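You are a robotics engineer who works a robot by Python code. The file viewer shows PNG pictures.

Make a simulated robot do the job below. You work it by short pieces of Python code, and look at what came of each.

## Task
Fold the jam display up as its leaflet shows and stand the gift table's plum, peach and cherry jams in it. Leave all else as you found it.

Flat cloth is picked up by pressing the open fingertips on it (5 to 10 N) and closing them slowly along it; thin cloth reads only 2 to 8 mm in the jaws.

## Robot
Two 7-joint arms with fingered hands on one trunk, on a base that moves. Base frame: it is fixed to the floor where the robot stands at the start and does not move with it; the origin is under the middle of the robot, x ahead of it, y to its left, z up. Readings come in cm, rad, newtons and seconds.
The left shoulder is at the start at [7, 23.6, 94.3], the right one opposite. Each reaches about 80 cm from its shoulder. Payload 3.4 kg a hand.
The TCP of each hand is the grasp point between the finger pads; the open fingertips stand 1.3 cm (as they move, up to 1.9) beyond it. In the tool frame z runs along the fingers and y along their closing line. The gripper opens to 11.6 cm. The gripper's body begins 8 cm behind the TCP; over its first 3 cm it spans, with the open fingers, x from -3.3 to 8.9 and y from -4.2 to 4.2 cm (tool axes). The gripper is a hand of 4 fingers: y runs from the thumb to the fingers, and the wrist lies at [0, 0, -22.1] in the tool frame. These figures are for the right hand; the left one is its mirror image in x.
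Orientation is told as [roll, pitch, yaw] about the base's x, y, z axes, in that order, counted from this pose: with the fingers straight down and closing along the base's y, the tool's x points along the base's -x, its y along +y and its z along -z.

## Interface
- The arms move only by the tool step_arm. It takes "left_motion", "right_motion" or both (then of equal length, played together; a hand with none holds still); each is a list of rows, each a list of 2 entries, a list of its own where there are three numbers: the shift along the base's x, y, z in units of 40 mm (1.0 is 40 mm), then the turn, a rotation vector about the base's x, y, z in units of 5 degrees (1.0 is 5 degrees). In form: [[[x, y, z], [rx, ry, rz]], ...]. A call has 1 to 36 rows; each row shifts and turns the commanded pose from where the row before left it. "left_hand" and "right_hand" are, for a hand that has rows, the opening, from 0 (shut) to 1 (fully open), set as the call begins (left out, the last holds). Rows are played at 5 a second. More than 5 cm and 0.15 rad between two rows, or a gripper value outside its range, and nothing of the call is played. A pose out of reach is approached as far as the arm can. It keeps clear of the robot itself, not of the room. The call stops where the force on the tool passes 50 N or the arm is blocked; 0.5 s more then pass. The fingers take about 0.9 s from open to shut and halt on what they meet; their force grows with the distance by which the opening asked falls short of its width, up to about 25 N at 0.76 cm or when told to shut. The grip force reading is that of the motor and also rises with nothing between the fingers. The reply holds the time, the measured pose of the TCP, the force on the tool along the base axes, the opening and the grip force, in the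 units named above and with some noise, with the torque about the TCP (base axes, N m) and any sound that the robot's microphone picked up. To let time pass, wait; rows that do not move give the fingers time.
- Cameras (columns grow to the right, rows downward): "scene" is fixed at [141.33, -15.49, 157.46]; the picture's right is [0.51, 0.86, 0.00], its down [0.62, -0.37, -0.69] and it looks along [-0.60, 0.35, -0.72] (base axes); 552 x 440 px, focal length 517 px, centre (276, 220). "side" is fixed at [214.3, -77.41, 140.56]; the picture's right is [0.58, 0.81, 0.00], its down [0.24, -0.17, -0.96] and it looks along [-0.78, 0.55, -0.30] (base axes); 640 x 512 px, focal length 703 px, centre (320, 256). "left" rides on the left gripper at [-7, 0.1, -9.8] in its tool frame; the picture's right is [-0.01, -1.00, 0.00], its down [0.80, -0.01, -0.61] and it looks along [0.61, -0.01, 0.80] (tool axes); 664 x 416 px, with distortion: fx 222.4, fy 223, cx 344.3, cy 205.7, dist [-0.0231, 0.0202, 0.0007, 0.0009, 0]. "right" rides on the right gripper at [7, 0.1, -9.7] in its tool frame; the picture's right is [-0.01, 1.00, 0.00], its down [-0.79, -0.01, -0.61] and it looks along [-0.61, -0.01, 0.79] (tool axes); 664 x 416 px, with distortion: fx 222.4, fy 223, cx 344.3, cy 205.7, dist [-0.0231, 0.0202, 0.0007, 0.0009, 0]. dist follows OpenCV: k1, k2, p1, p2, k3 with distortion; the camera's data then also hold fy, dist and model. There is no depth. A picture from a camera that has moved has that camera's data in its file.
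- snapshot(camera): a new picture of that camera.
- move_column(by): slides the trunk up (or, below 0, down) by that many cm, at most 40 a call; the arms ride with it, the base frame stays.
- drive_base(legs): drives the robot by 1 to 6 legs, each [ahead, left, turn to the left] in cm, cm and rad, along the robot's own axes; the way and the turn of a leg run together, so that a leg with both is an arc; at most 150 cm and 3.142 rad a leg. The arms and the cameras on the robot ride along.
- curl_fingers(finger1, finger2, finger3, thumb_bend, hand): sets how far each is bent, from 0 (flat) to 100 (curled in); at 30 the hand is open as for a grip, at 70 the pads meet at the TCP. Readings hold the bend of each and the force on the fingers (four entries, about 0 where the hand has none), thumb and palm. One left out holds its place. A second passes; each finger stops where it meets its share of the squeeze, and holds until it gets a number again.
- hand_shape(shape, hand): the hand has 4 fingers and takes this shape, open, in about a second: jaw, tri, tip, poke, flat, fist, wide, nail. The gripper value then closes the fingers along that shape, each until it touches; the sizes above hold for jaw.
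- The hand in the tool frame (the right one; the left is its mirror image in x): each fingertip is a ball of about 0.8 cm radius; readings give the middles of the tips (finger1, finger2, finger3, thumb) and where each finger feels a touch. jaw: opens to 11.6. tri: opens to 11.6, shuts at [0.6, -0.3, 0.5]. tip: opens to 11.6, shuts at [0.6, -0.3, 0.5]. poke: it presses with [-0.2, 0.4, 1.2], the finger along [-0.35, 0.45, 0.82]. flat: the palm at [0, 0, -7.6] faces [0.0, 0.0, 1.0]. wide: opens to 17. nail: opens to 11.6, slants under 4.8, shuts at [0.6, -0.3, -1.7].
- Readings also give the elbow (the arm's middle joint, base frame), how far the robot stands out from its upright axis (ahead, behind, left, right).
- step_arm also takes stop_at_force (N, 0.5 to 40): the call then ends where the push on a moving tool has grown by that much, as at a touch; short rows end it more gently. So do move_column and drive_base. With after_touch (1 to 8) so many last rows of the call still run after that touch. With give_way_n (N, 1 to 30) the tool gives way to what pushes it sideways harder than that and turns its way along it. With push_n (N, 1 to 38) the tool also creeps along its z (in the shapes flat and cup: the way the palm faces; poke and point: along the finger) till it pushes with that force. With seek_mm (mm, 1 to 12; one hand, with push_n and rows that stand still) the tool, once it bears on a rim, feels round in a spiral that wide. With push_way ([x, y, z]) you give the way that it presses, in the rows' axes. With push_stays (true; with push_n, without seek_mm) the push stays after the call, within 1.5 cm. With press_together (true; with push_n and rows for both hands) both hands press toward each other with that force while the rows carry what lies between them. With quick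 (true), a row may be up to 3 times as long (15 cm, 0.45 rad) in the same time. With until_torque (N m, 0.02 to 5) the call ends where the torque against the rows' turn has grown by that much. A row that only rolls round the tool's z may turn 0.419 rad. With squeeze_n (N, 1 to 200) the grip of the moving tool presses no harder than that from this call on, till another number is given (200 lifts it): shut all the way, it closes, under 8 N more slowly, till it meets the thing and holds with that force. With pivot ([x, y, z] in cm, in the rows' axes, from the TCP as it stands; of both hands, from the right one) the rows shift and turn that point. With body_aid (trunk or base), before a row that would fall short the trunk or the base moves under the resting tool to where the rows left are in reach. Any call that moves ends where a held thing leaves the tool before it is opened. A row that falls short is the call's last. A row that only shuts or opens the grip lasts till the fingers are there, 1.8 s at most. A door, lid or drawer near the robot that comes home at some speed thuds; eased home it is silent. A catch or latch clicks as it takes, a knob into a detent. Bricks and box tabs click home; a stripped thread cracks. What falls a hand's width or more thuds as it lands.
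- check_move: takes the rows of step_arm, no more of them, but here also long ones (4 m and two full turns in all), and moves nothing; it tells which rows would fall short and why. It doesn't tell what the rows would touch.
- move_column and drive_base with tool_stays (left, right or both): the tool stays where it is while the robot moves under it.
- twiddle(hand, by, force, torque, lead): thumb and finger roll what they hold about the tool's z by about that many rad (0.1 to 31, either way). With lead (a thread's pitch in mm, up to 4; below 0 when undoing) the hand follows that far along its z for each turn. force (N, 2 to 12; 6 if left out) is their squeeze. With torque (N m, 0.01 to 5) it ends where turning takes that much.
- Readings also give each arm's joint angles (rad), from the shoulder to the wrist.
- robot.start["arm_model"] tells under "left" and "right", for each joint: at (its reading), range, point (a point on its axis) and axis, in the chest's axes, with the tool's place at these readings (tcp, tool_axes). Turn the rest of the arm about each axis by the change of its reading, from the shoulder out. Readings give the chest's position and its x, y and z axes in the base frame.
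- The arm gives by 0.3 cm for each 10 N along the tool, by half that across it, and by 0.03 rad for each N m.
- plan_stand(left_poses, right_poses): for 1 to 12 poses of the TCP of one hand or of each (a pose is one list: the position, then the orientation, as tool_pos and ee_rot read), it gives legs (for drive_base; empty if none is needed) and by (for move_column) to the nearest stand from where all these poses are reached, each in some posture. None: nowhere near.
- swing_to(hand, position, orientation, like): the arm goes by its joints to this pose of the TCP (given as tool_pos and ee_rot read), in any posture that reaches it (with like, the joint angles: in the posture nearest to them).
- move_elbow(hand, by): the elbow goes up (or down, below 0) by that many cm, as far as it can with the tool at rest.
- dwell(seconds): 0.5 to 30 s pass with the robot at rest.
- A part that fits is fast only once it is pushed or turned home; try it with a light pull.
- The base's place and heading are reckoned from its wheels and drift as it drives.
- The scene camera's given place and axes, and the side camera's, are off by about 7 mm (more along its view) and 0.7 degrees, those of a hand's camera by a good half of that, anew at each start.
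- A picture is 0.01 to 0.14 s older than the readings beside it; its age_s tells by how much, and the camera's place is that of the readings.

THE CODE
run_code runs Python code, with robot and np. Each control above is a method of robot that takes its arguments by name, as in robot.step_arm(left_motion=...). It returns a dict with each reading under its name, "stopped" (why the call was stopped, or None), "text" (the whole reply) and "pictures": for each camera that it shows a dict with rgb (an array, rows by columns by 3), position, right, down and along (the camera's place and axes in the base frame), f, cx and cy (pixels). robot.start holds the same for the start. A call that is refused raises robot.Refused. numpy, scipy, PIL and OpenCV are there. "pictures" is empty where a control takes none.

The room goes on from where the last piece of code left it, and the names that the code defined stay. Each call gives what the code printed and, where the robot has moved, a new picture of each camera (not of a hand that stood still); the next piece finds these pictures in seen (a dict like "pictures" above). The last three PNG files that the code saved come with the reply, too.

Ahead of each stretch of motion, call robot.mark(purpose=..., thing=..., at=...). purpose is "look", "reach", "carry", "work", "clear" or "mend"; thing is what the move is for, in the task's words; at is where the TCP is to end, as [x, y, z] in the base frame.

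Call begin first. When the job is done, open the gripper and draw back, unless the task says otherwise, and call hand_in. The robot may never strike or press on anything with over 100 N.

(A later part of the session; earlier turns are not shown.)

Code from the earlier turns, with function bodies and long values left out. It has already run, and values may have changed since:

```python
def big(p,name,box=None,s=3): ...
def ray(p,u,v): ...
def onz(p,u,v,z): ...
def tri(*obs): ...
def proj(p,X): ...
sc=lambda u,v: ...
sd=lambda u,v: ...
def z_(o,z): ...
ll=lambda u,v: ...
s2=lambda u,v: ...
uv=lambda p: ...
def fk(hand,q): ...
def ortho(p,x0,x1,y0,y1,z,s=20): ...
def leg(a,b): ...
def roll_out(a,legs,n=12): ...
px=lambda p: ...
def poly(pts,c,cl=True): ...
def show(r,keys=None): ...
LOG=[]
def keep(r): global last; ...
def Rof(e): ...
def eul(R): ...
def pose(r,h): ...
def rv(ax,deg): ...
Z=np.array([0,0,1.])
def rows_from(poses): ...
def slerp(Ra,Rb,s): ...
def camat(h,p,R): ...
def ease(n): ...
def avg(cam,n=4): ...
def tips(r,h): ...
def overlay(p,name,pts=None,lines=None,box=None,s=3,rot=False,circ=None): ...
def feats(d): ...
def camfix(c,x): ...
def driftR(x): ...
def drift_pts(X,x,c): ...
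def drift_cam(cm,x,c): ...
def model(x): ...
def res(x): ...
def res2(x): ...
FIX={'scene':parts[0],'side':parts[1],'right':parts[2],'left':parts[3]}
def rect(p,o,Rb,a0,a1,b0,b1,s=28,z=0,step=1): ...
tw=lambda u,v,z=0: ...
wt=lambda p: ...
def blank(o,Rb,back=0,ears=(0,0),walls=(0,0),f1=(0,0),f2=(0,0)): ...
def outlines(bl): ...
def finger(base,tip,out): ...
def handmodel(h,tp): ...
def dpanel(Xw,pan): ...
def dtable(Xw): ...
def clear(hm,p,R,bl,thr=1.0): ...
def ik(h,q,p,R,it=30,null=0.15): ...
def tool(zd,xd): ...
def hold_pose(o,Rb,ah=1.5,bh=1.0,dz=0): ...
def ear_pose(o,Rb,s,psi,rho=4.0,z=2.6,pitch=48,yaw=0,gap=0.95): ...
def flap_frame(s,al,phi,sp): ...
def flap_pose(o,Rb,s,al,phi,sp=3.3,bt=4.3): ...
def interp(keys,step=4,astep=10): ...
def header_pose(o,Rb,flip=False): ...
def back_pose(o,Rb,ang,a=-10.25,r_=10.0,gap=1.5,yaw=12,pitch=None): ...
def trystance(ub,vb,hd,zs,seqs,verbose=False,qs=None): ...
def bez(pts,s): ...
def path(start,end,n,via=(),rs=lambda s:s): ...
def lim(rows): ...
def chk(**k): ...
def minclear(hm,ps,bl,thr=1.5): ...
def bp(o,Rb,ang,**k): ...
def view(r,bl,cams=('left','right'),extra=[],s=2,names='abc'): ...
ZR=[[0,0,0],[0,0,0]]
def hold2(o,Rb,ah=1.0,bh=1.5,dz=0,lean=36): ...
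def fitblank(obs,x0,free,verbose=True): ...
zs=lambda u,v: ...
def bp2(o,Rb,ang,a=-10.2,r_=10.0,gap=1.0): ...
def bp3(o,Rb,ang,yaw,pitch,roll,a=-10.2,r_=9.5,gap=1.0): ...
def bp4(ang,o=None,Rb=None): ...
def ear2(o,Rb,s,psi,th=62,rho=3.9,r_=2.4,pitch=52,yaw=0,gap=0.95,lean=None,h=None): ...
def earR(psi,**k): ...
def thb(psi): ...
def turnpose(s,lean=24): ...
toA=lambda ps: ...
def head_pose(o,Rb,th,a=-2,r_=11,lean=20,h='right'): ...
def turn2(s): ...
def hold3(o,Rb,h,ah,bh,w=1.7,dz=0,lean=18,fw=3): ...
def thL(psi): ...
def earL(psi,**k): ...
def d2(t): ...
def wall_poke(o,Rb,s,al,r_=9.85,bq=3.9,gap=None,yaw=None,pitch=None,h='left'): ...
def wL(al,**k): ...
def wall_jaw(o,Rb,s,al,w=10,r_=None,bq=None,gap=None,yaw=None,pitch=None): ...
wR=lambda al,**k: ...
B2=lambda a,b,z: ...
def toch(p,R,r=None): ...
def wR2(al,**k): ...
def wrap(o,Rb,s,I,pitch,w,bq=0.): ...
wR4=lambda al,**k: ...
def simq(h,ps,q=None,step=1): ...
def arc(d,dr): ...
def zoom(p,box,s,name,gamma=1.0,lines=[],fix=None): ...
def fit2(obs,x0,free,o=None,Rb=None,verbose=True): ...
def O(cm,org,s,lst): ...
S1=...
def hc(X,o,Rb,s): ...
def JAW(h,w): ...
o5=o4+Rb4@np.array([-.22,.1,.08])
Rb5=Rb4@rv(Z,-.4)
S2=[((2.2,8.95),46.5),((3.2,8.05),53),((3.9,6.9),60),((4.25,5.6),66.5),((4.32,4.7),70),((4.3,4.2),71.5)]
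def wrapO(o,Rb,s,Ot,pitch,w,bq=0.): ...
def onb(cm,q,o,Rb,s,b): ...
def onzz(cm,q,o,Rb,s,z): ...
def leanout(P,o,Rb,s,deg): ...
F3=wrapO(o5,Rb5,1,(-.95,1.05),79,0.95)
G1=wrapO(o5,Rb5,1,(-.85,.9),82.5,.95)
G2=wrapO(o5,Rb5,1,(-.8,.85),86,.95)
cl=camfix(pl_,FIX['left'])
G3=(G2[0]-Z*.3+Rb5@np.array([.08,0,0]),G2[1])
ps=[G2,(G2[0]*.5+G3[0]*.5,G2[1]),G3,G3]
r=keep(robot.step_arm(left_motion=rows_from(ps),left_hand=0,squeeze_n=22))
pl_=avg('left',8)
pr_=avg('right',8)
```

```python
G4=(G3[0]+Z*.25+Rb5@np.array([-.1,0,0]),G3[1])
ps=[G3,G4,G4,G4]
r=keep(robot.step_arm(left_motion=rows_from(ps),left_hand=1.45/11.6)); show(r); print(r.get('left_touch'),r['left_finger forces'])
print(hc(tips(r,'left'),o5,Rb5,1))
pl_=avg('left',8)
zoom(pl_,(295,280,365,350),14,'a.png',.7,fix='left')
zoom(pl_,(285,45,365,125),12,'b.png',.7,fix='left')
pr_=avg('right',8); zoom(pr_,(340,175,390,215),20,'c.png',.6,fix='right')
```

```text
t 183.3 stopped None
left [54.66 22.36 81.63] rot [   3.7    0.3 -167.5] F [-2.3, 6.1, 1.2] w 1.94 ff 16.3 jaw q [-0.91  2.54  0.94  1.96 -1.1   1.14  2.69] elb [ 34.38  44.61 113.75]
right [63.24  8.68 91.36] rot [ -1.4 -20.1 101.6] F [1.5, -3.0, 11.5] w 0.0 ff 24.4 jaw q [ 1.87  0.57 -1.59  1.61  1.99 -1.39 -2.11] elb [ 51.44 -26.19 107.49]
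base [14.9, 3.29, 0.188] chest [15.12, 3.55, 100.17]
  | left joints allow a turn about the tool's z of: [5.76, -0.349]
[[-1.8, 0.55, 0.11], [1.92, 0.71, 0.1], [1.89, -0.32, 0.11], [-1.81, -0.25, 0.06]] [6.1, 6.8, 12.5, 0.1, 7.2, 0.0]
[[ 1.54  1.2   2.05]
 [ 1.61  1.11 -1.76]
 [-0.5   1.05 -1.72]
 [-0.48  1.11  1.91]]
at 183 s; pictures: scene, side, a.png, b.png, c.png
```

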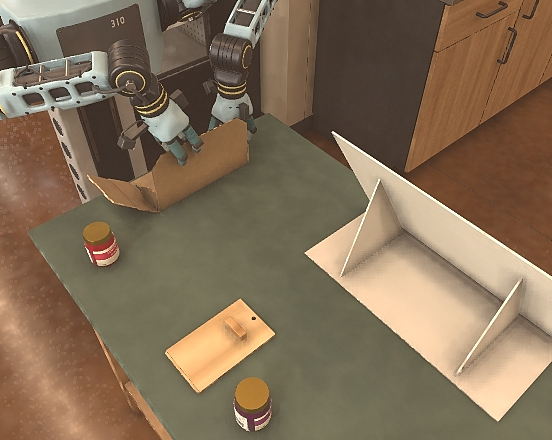

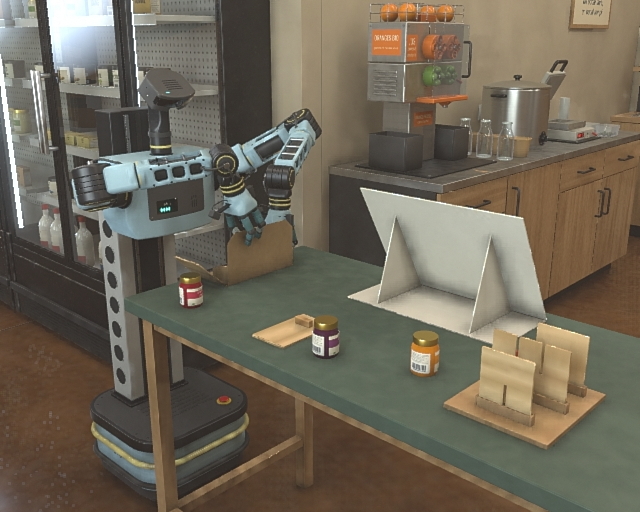

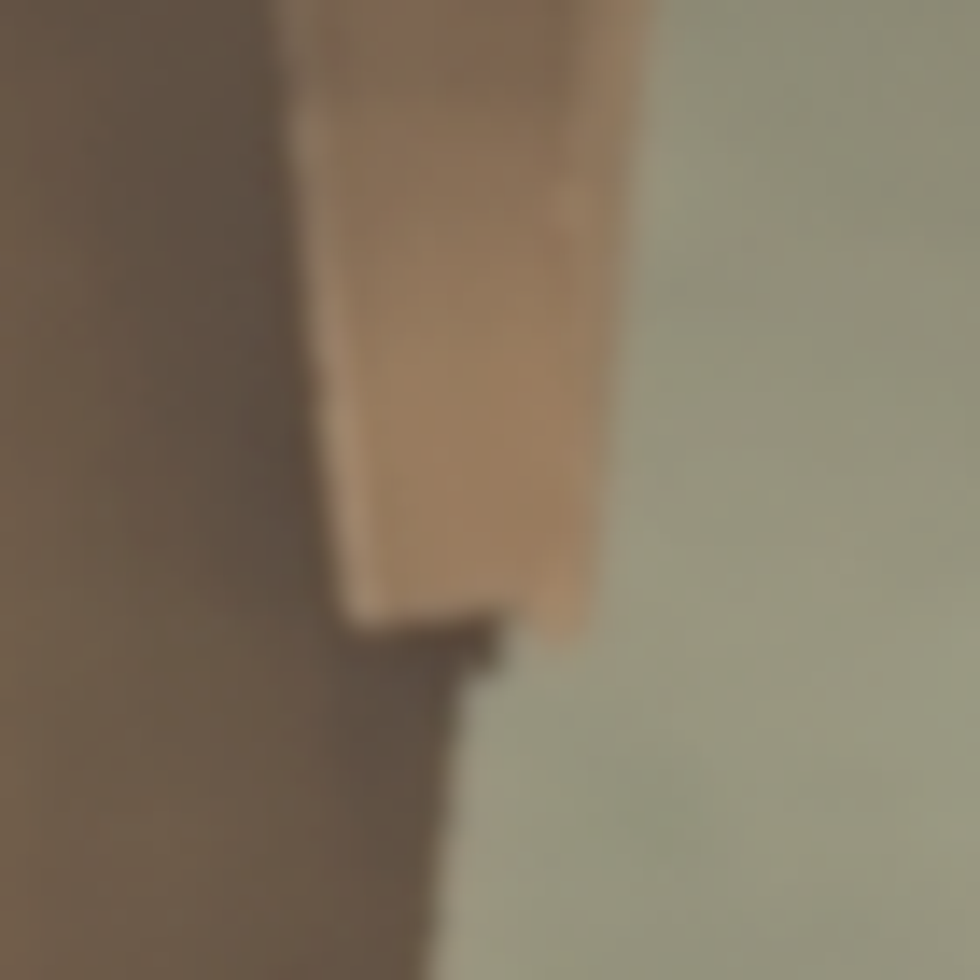

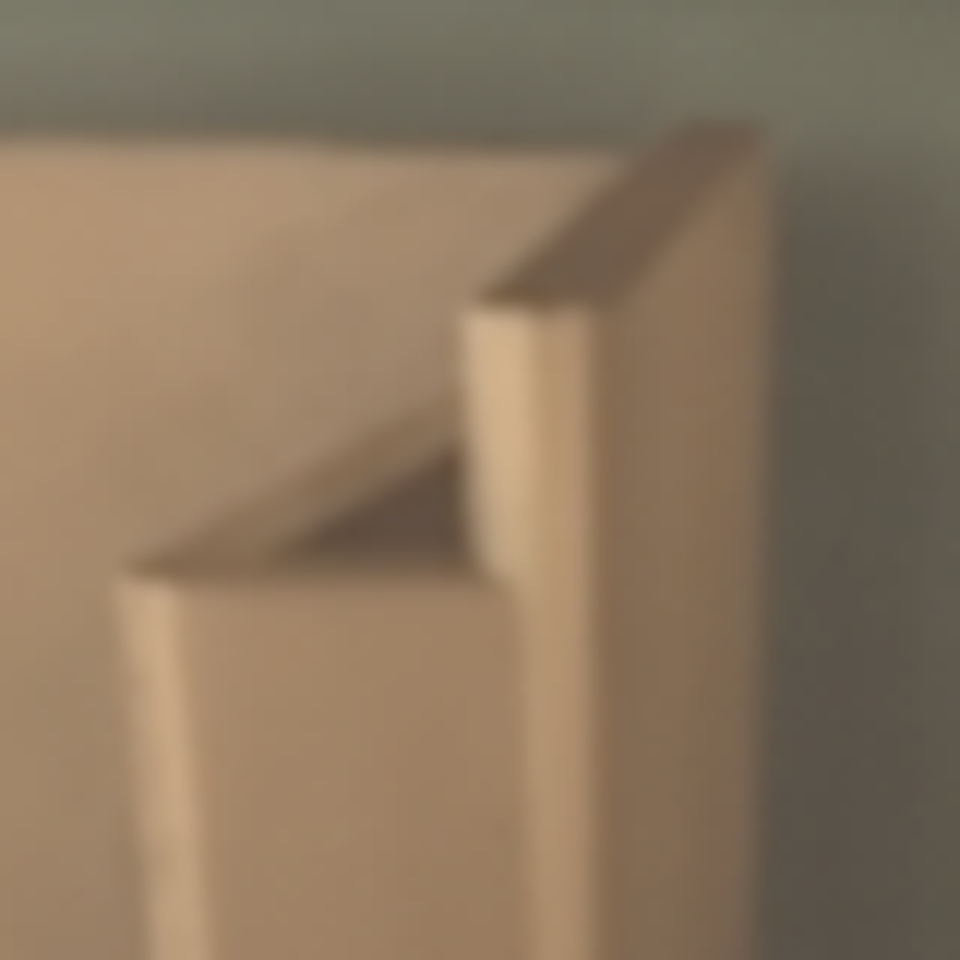

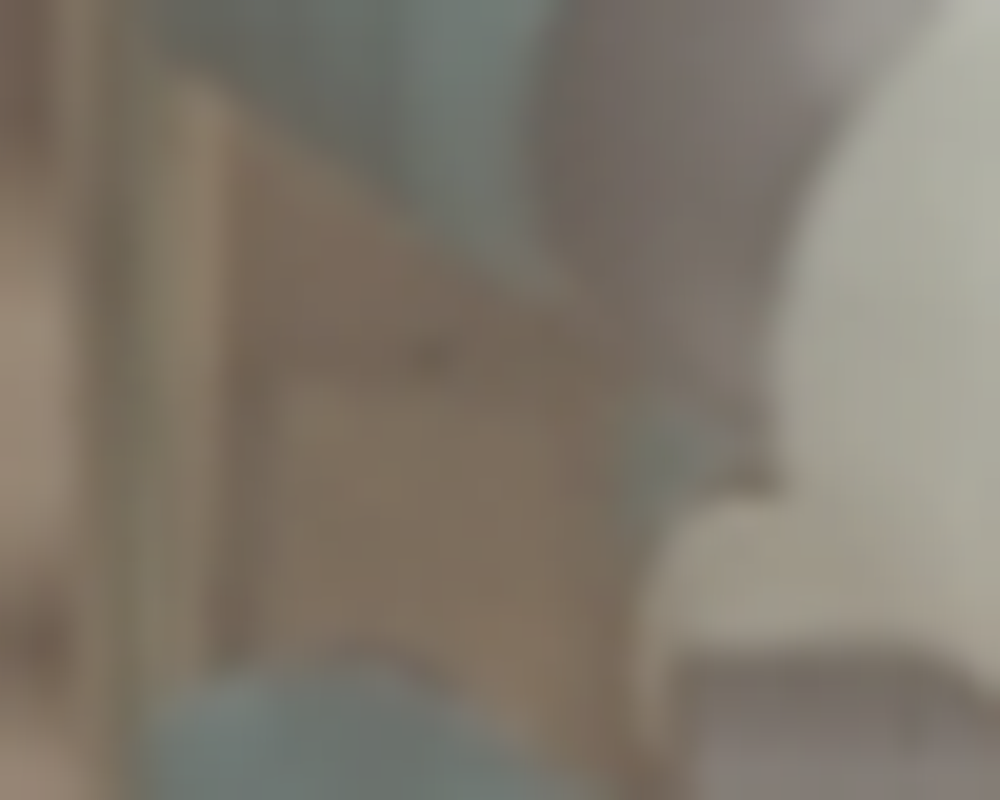

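```python
G5=(G4[0]+Z*.05+Rb5@np.array([.2,0,0]),G4[1])
ps=[G4,G5,G5,G5]
r=keep(robot.step_arm(left_motion=rows_from(ps),left_hand=0,squeeze_n=1.5)); show(r); print(r.get('left_touch'),r['left_finger forces'])
print(hc(tips(r,'left'),o5,Rb5,1))
pl_=avg('left',8)
zoom(pl_,(295,280,365,350),14,'a.png',.7,fix='left')
zoom(pl_,(285,45,365,125),12,'b.png',.7,fix='left')
pr_=avg('right',8); zoom(pr_,(340,175,390,215),20,'c.png',.6,fix='right')
```

```text
t 184.6 stopped stopped in row 3 (left hand): the held thing left the tool; the commanded pose is now the measured one
left [54.71 22.38 81.71] rot [   3.8    0.2 -167.8] F [0.0, 1.1, 0.5] w 1.59 ff 2.8 jaw q [-0.9   2.54  0.94  1.96 -1.1   1.14  2.69] elb [ 34.38  44.61 113.75]
right [63.25  8.68 91.36] rot [ -1.4 -20.1 101.6] F [0.1, -0.9, 10.6] w 0.0 ff 24.0 jaw q [ 1.87  0.57 -1.59  1.61  1.99 -1.39 -2.11] elb [ 51.47 -26.31 107.74]
base [14.9, 3.29, 0.188] chest [15.17, 3.49, 100.18]
  | left joints allow a turn about the tool's z of: [5.76, -0.349]
  | heard: click, click
  | stopped in row 3 (left hand): the held thing left the tool; the commanded pose is now the measured one
None [0.0, 0.0, 0.2, 0.1, 0.1, 0.0]
[[ 2.09  1.04  1.96]
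 [ 2.11  0.95 -1.84]
 [-0.77  0.95 -1.81]
 [-0.78  0.83  1.92]]
at 188 s; pictures: scene, left, side, a.png, b.png, c.png
```

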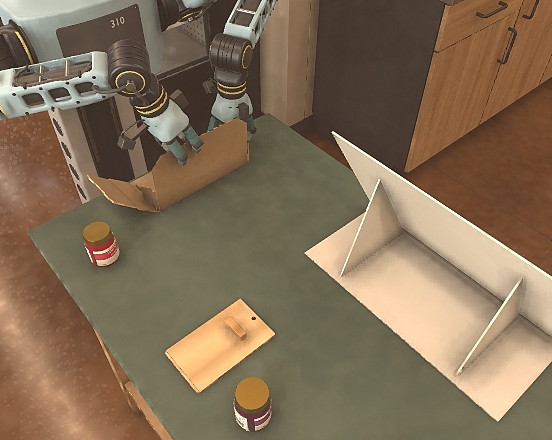

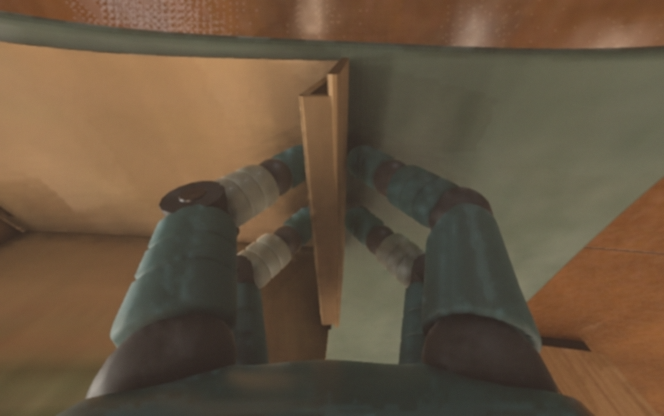

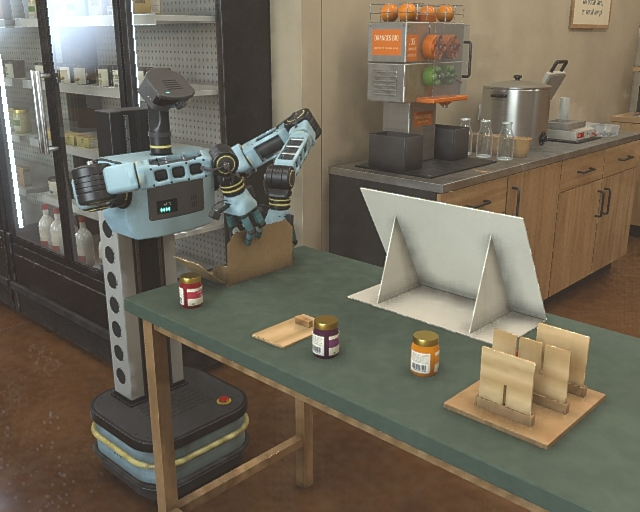

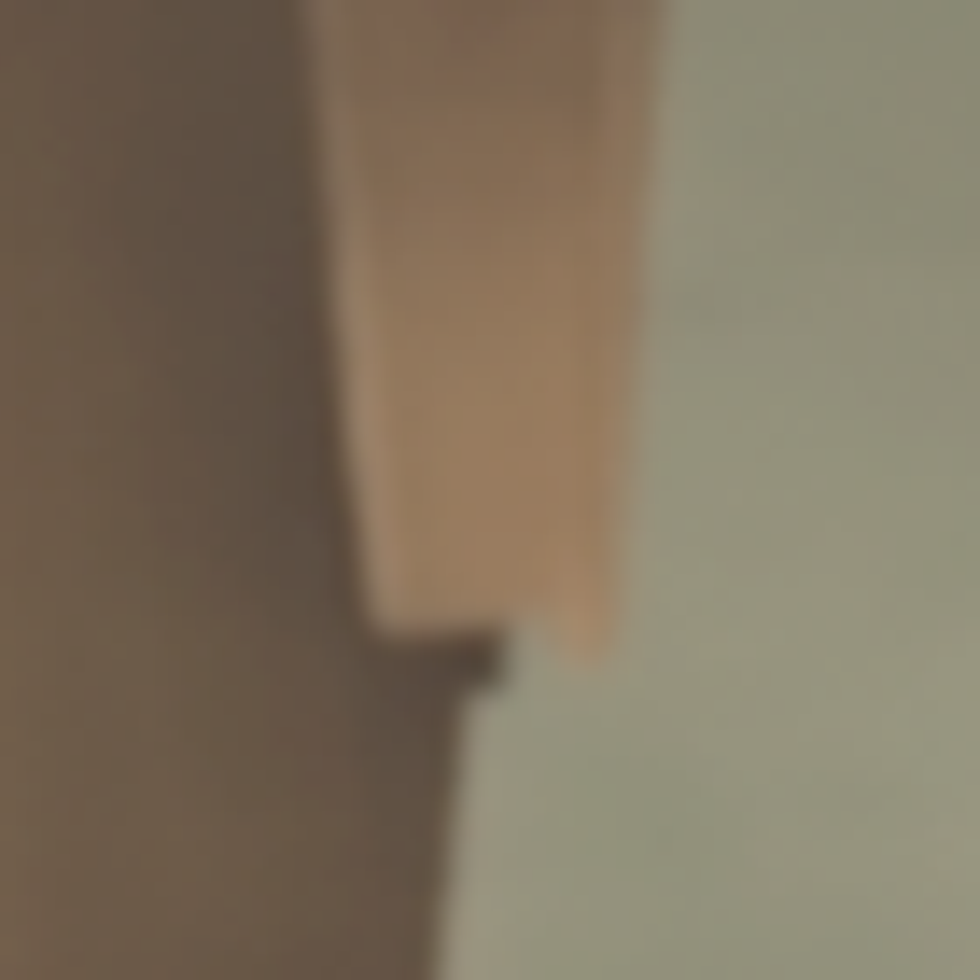

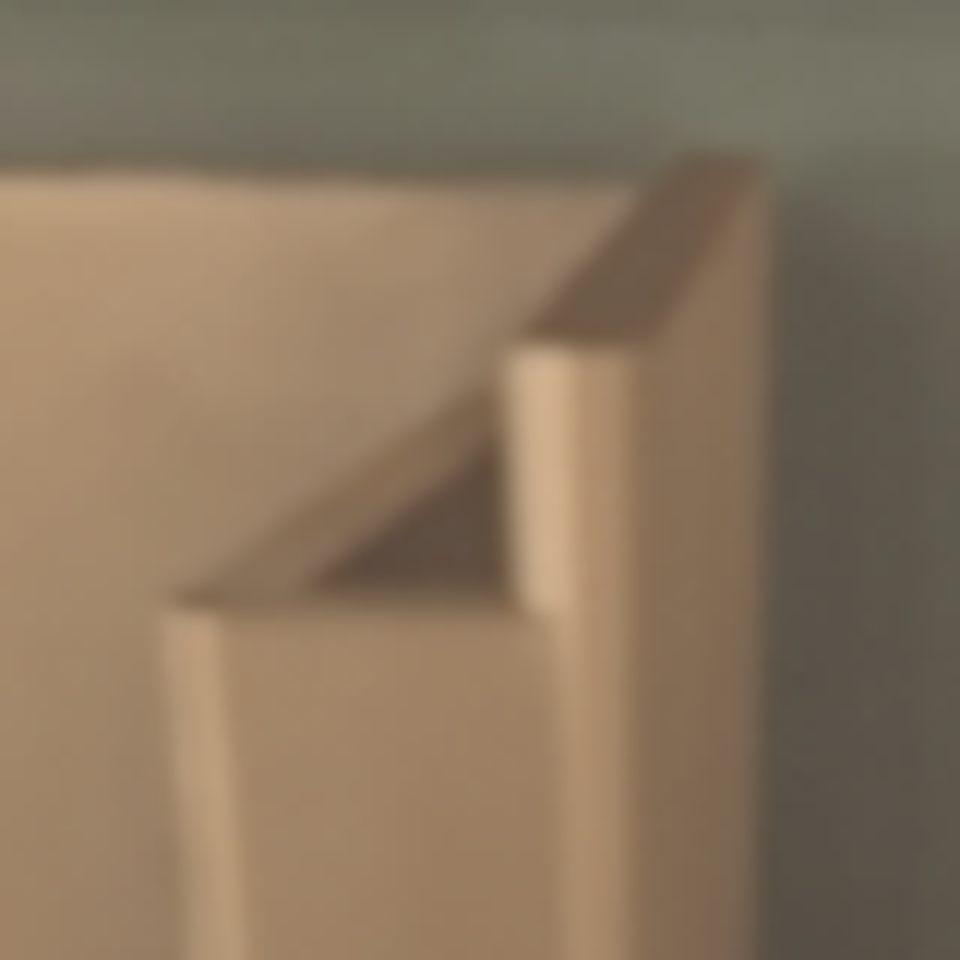

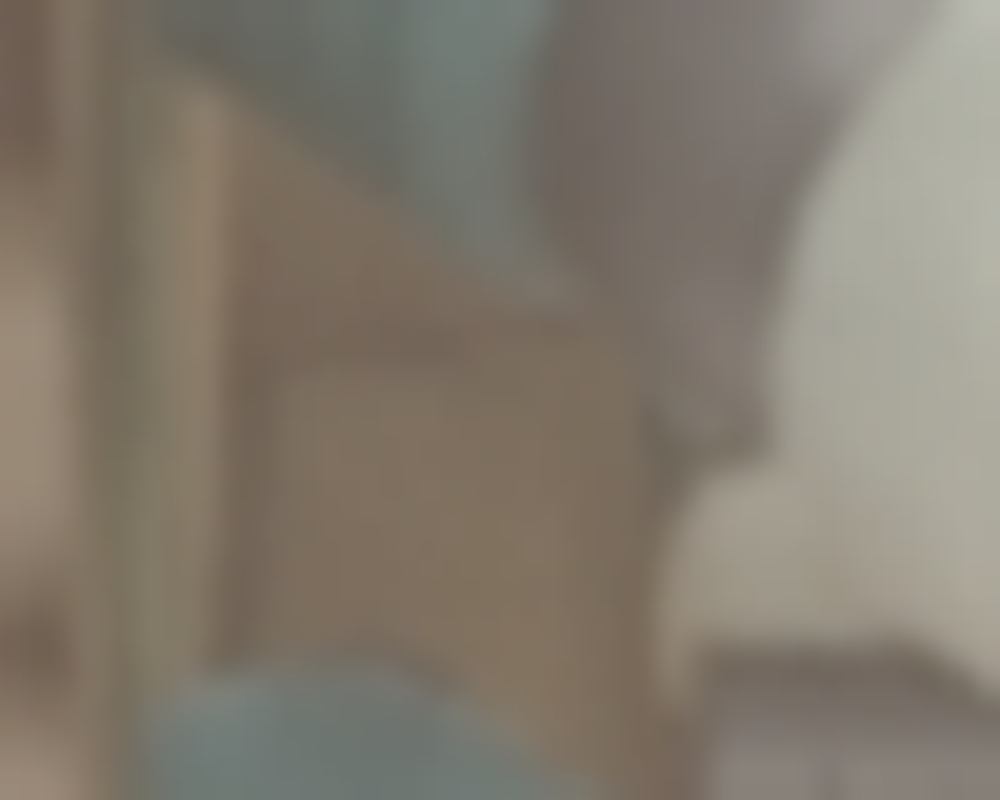

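```python
s_=robot.snapshot(camera='left'); 
P0=pose(last,'left'); print(hc(P0[0],o5,Rb5,1))
def wall_grip(o,Rb,s,z=4.3,pitch=86,x=.5,bq=0.):
    P=wrap(o,Rb,s,(0,0),pitch,1.0,bq); return o+Rb@np.array([s*(11.85-x),bq,z])-P[1]@np.array([0,0,.3]),P[1]
o6=o5+Rb5@np.array([-.17,0,0])
H1=wall_grip(o6,Rb5,1,z=4.35)
ps=[P0]+[(P0[0]+(H1[0]-P0[0])*s,slerp(P0[1],H1[1],s)) for s in (.05,.45,.85,1)]
print(hc(np.array(JAW('left',1.0))@H1[1].T+H1[0],o5,Rb5,1).tolist())
c=robot.check_move(left_motion=rows_from(ps)); print(c['text'][:200])
if c['text'].startswith('every row'):
    robot.mark(purpose='reach',thing='jam display left wall',at=H1[0].tolist())
    r=keep(robot.step_arm(left_motion=rows_from(ps),left_hand=2.6/11.6)); show(r); print(r.get('left_touch'),r['left_finger forces'])
    print(hc(tips(r,'left'),o5,Rb5,1))
    pl_=avg('left',8); zoom(pl_,(285,45,385,145),10,'a.png',.7,fix='left'); zoom(pl_,(295,230,365,300),14,'b.png',.7,fix='left')
    pr_=avg('right',8); zoom(pr_,(340,175,390,215),20,'c.png',.6,fix='right')
```

```text
[[0.35 1.31 0.07]]
[[1.98, 4.27, 1.9], [1.98, 4.27, -1.9], [-0.61, 4.09, -1.9], [-0.61, 4.09, 1.9]]
every row is in reach
left fingertips at the last pose, as now bent (base frame): [[53.3, 20.2, 84.7], [57.0, 20.9, 84.7], [56.4, 23.6, 84.6], [52.8, 23.0, 84.5]]
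t 191.8 stopped None
left [54.75 22.18 85.08] rot [   3.8    0.2 -167.8] F [-0.4, 1.3, -0.4] w 2.51 ff 0.0 jaw q [-0.85  2.54  0.97  1.93 -1.03  1.21  2.66] elb [ 33.9   44.6  114.88]
right [63.25  8.69 91.35] rot [ -1.4 -20.2 101.6] F [1.0, -2.2, 11.0] w 0.0 ff 24.0 jaw q [ 1.87  0.57 -1.59  1.61  1.99 -1.39 -2.11] elb [ 51.81 -26.09 107.25]
base [14.9, 3.29, 0.188] chest [15.17, 3.49, 100.18]
  | left joints allow a turn about the tool's z of: [5.76, -0.349]
None [0.1, 0.0, 0.0, 0.0, 0.0, 0.1]
[[ 2.57  4.31  2.07]
 [ 2.68  4.36 -1.85]
 [-1.56  4.05 -1.84]
 [-1.6   4.07  1.9 ]]
at 192 s; pictures: scene, left, side, a.png, b.png, c.png
```

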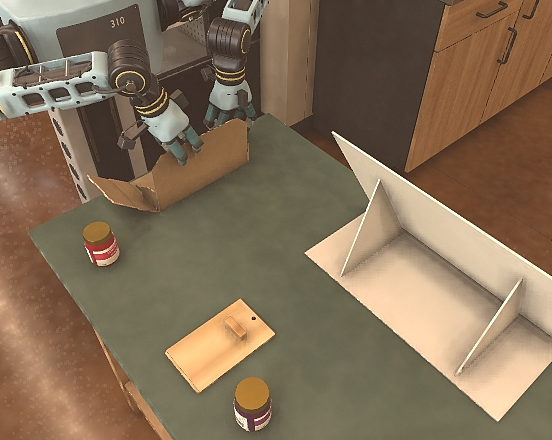

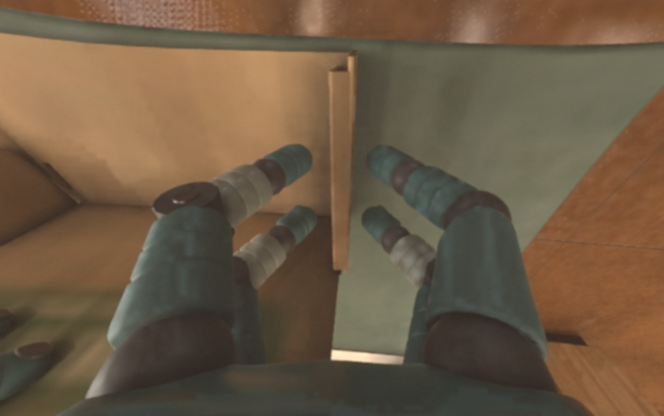

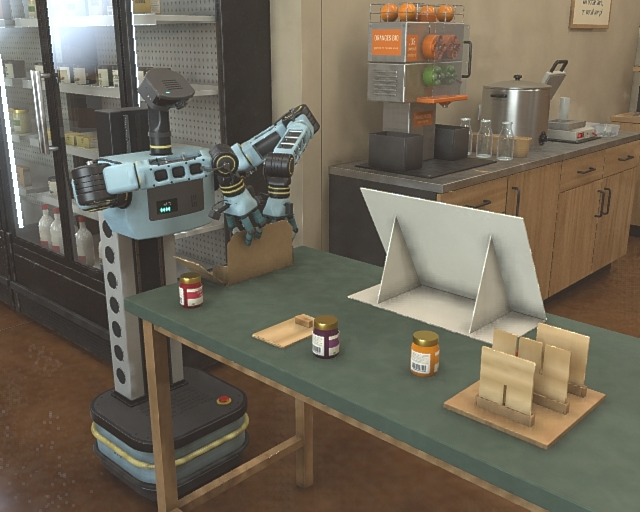

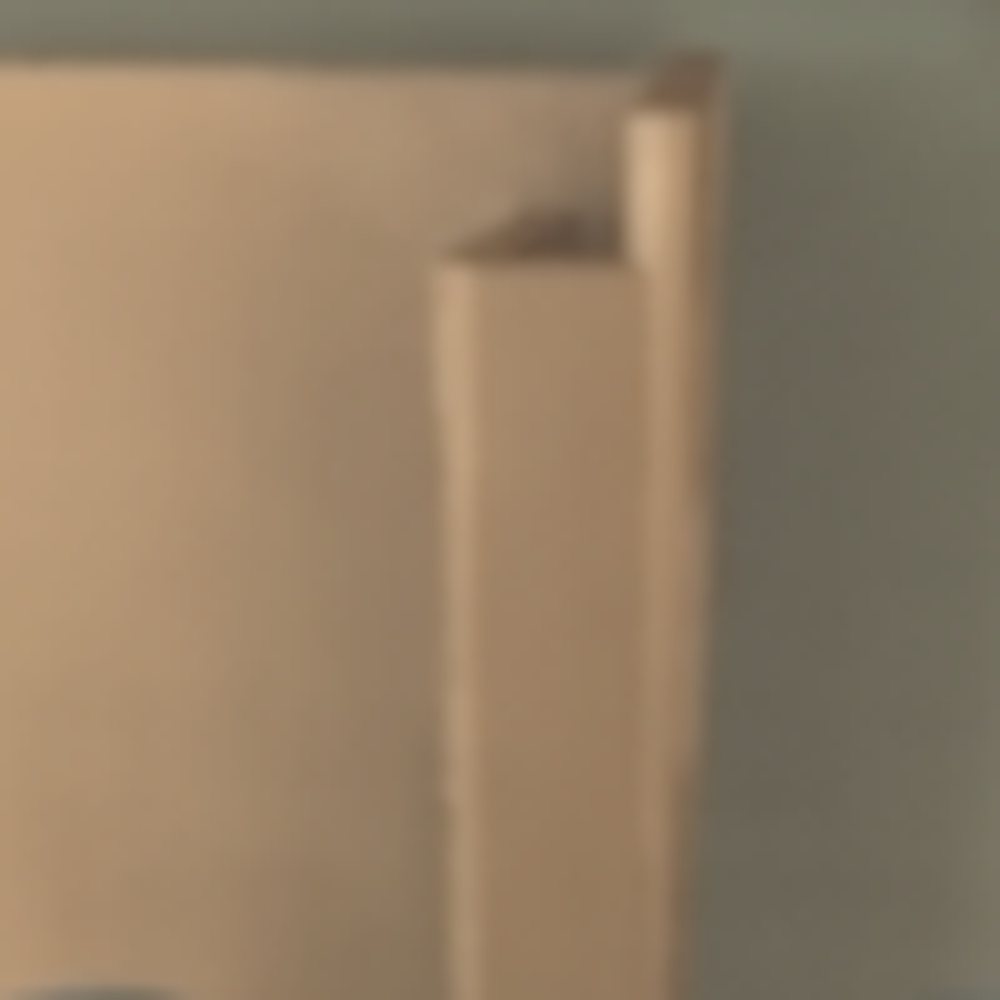

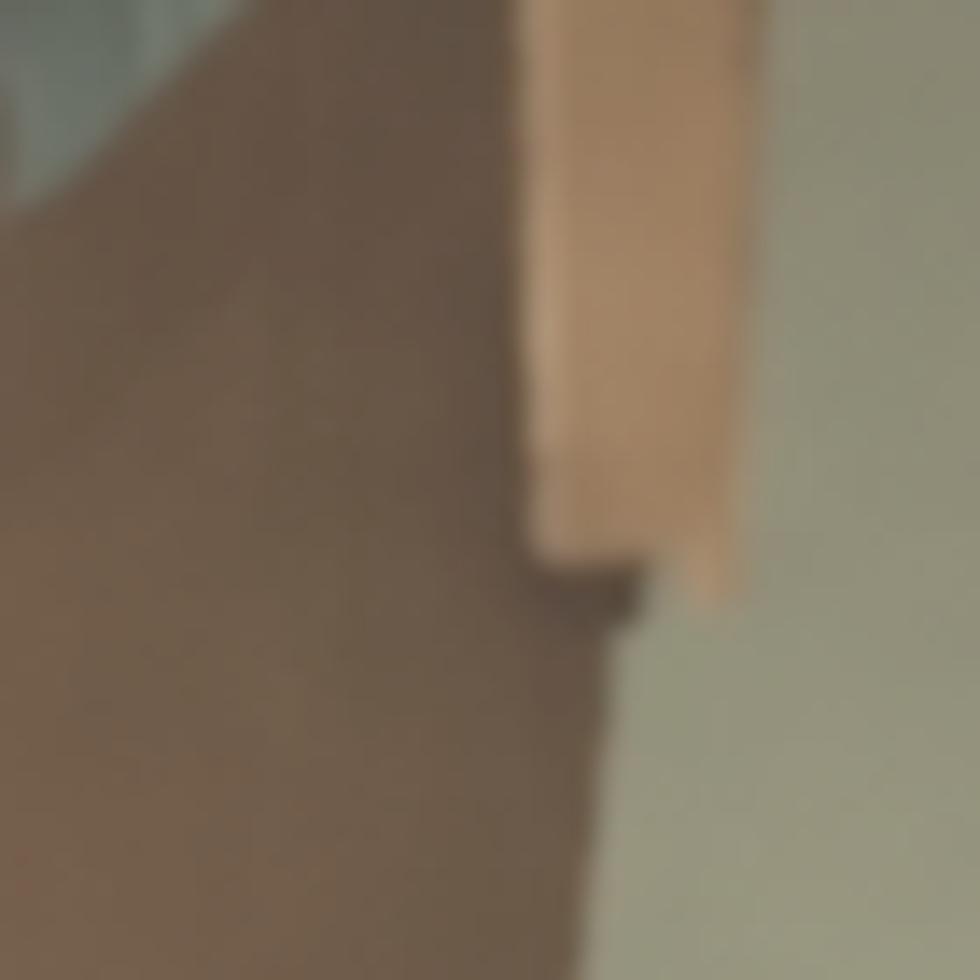

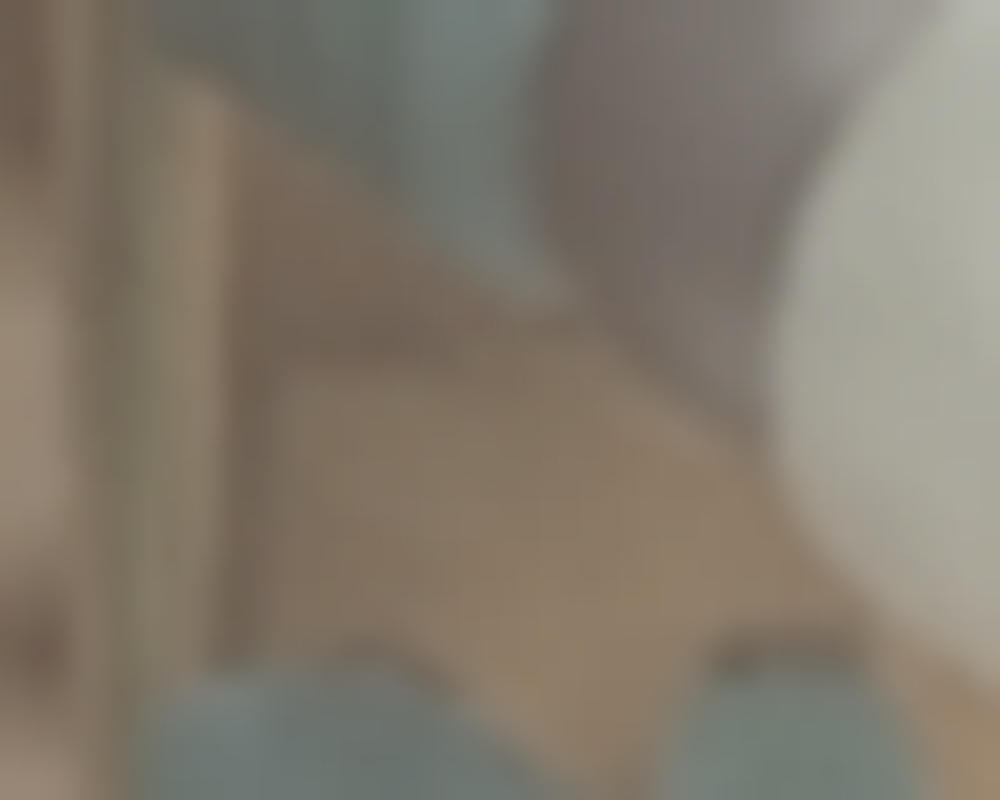

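```python
robot.mark(purpose='work',thing='jam display left wall, pressed home and held',at=H1[0].tolist())
r=keep(robot.step_arm(left_motion=[ZR]*2,left_hand=0,squeeze_n=18)); show(r); print(r.get('left_touch'),r['left_finger forces'])
r=keep(robot.step_arm(left_motion=[ZR]*3,push_n=11,push_way=[0,0,-1],push_stays=True)); show(r); print(r.get('left_touch'),r['left_finger forces'])
print(hc(tips(r,'left'),o5,Rb5,1))
pl_=avg('left',8); zoom(pl_,(285,45,385,145),10,'a.png',.7,fix='left'); zoom(pl_,(295,230,365,300),14,'b.png',.7,fix='left')
pr_=avg('right',8); zoom(pr_,(340,175,390,215),20,'c.png',.6,fix='right')
```

```text
t 193.2 stopped None
left [54.77 22.28 84.92] rot [   3.8    0.2 -167.8] F [-1.6, 2.0, -0.2] w 0.74 ff 17.8 jaw q [-0.85  2.54  0.97  1.93 -1.03  1.21  2.66] elb [ 33.9   44.6  114.88]
right [63.29  8.71 91.35] rot [ -1.4 -20.1 101.5] F [1.8, -1.6, 10.7] w 0.0 ff 23.8 jaw q [ 1.87  0.57 -1.59  1.61  1.99 -1.39 -2.11] elb [ 51.81 -26.09 107.25]
base [14.9, 3.3, 0.188] chest [15.18, 3.52, 100.17]
  | left joints allow a turn about the tool's z of: [5.76, -0.349]
[[-1.9, 0.45, 0.37], [1.85, 0.41, 0.41], [1.86, -0.51, 0.42], [-1.84, -0.56, 0.33]] [15.6, 15.4, 16.4, 0.0, 16.4, 0.1]
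t 194.4 stopped None
left [54.81 22.34 84.82] rot [   4.1    0.3 -167.7] F [-2.3, 1.7, 13.3] w 0.78 ff 18.3 jaw q [-0.85  2.54  0.97  1.93 -1.03  1.2   2.66] elb [ 33.79  44.79 114.64]
right [63.19  8.69 91.35] rot [ -1.4 -20.2 101.5] F [2.2, -0.9, 11.6] w 0.0 ff 24.6 jaw q [ 1.87  0.57 -1.59  1.6   1.98 -1.38 -2.11] elb [ 51.81 -26.09 107.25]
base [14.9, 3.3, 0.188] chest [14.99, 3.58, 100.34]
  | left joints allow a turn about the tool's z of: [5.76, -0.349]
[[-1.83, 0.36, 0.37], [1.94, 0.44, 0.25], [1.97, -0.5, 0.46], [-1.81, -0.58, 0.3]] [17.5, 16.9, 18.2, 0.1, 18.9, 0.0]
[[ 1.44  4.11  1.88]
 [ 1.35  4.15 -1.92]
 [-0.51  3.93 -1.91]
 [-0.58  3.92  1.74]]
at 194 s; pictures: scene, left, side, a.png, b.png, c.png
```

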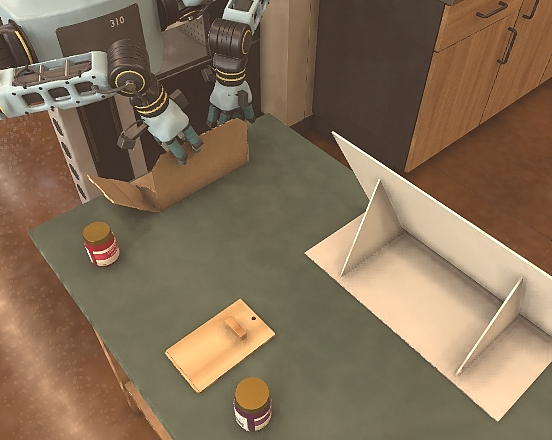

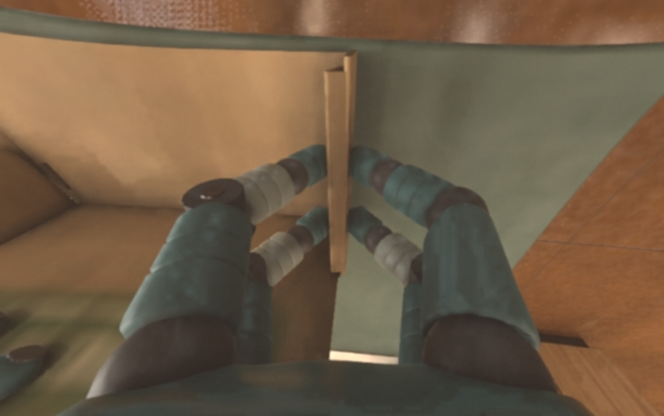

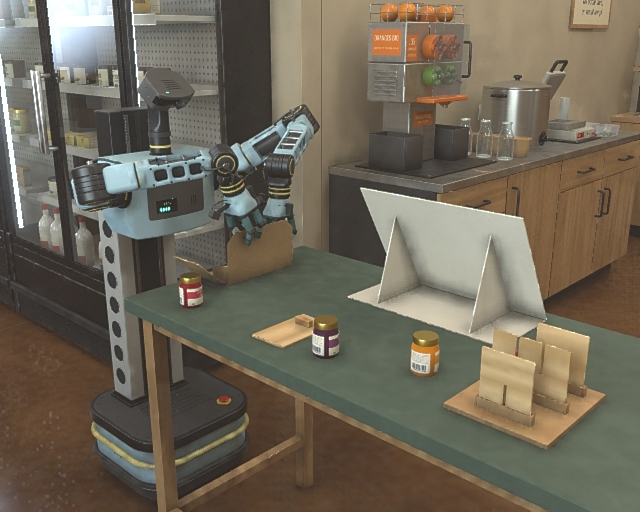

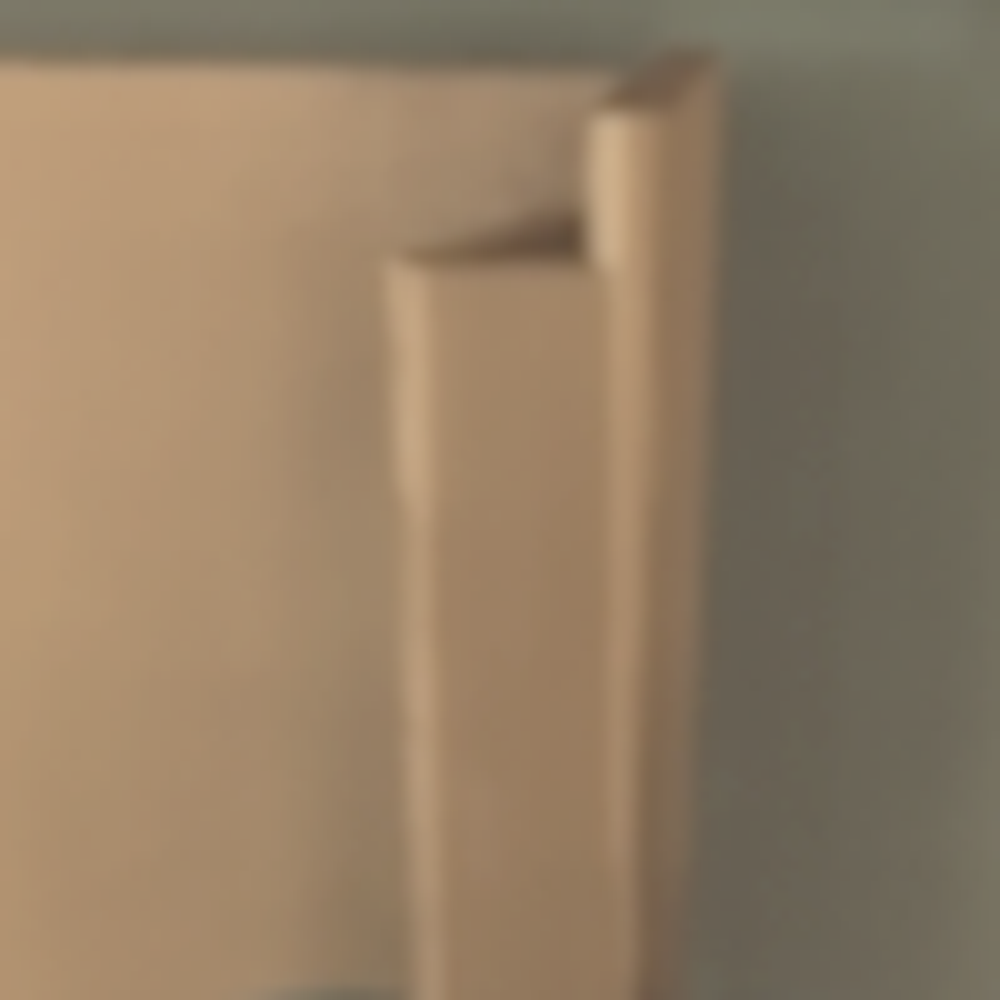

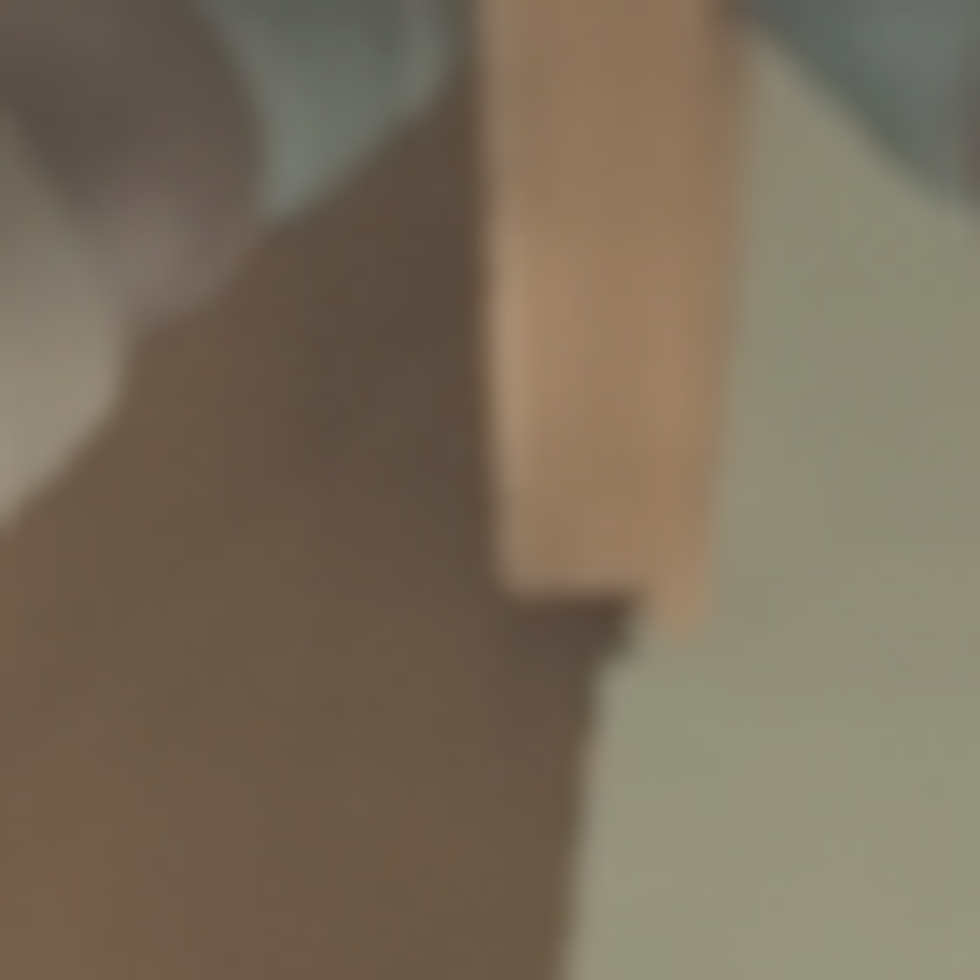

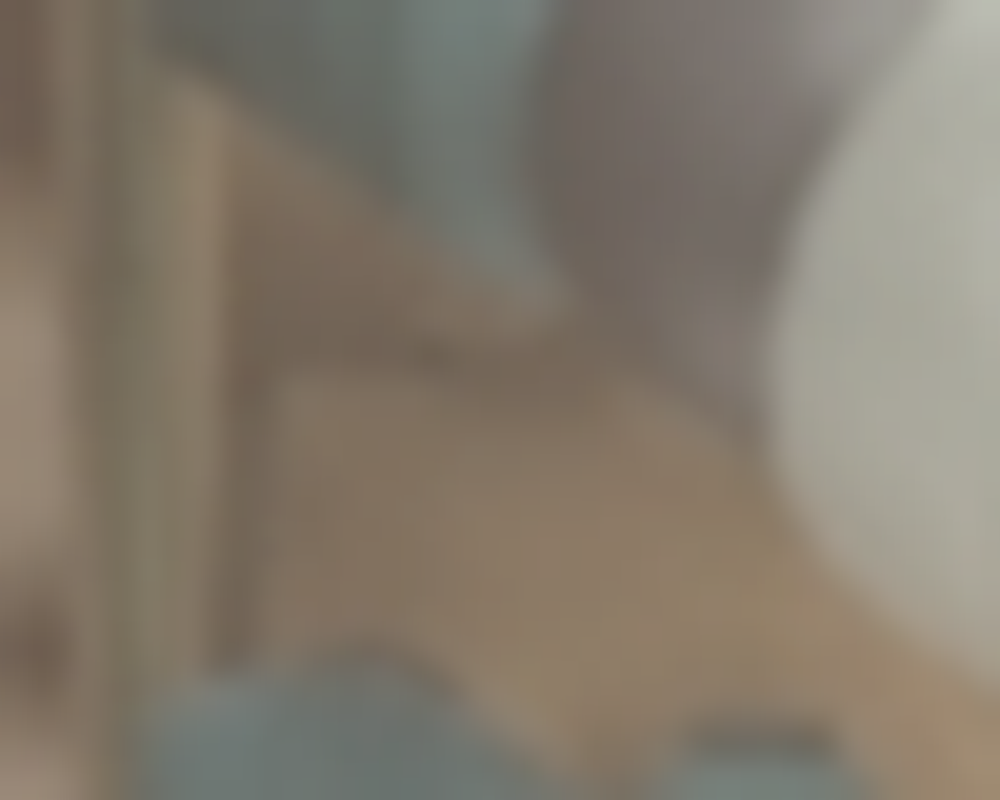

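```python
o7=o5+Rb5@np.array([-.2,0,0]); Rb7=Rb5
B7=lambda a,b,z:o7+Rb7@np.array([a,b,z])
Rm=pose(last,'right'); Rc=(Rm[0]-Z*.45,Rm[1]); print(np.round(Rb7.T@(Rm[0]-o7),2))
Rp=wrap(o7,Rb7,-1,(-10.7,7.0),25,4.0)
hmR40=handmodel('right',JAW('right',4.0)); hmL40=handmodel('left',JAW('left',4.0))
ss=np.concatenate([[0,.015],np.linspace(.06,.9,14),[.96,1]])
pr=[(bez([Rc[0],B7(-5,-5.8,20),B7(-18,1,20),B7(-29,1,15),Rp[0]],s),slerp(Rc[1],Rp[1],np.clip((s-.08)/.82,0,1))) for s in ss]
blr=blank(o7,Rb7,back=87,ears=(83,90),walls=(42,90),f1=(1.5,88),f2=(1.5,92))
print(lim(rows_from(pr)),minclear(hmR40,pr[3:],blr,2.0))
def jarclear(hm,ps,c,r=2.95,h=8.1):
    m=99
    for p,R in ps:
        for sp in hm.values():
            X=p+sp[:,:3]@R.T; dr=np.maximum(np.hypot(X[:,0]-c[0],X[:,1]-c[1])-r,0); dz=np.maximum(X[:,2]-80-h,0)
            m=min(m,(np.hypot(dr,dz)-sp[:,3]).min())
    return round(m,2)
print('cherry',jarclear(hmR40,pr,(71,-11.8)))
c=robot.check_move(right_motion=rows_from(pr+[wrap(o7,Rb7,-1,I,pt,4.0) for I,pt in S1+S2]+[wrapO(o7,Rb7,-1,(-1.0,1.1),90,2.6)])); print(c['text'][:300])
simq('right',pr+[wrap(o7,Rb7,-1,I,pt,4.0) for I,pt in S1+S2]+[wrapO(o7,Rb7,-1,(-1.0,1.1),90,2.6)],step=3)
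```

```text
[-3.47 -5.35 10.95]
(np.float64(2.39), np.float64(7.76)) {'f3:back': (0.95, 0), 'th:back': (-0.1, 1), 'f1:flap0': (1.8, 14), 'f2:flap0': (1.8, 14), 'f3:table': (1.1, 14), 'th:table': (1.1, 14)}
cherry 3.02
every row is in reach
right fingertips at the last pose, as now bent (base frame): [[57.6, 0.8, 81.4], [61.3, 1.6, 81.6], [61.6, 0.3, 81.5], [58.0, -0.4, 81.5]]
0 [ 1.83  0.57 -1.56  1.6   1.96 -1.4  -2.11] 0.0
3 [ 1.83  0.61 -1.46  1.55  2.01 -1.51 -2.06] 0.0
6 [ 1.78  0.79 -1.36  1.55  2.19 -1.59 -1.85] 0.0
9 [ 1.65  1.05 -1.28  1.61  2.35 -1.61 -1.67] 0.0
12 [ 1.44  1.28 -1.21  1.63  2.49 -1.55 -1.55] 0.0
15 [ 1.16  1.42 -1.18  1.67  2.63 -1.37 -1.48] 0.0
18 [ 0.97  1.36 -1.09  1.7   2.6  -1.27 -1.54] 0.0
21 [ 0.96  1.29 -0.95  1.84  2.4  -1.21 -1.25] 0.0
24 [ 1.05  1.15 -0.92  1.93  2.14 -1.24 -0.93] 0.0
27 [ 1.21  1.02 -1.01  1.96  1.9  -1.38 -0.69] 0.0
30 [ 1.41  0.87 -1.23  1.95  1.73 -1.51 -0.52] 0.0
at 194 s; pictures: scene, side
```

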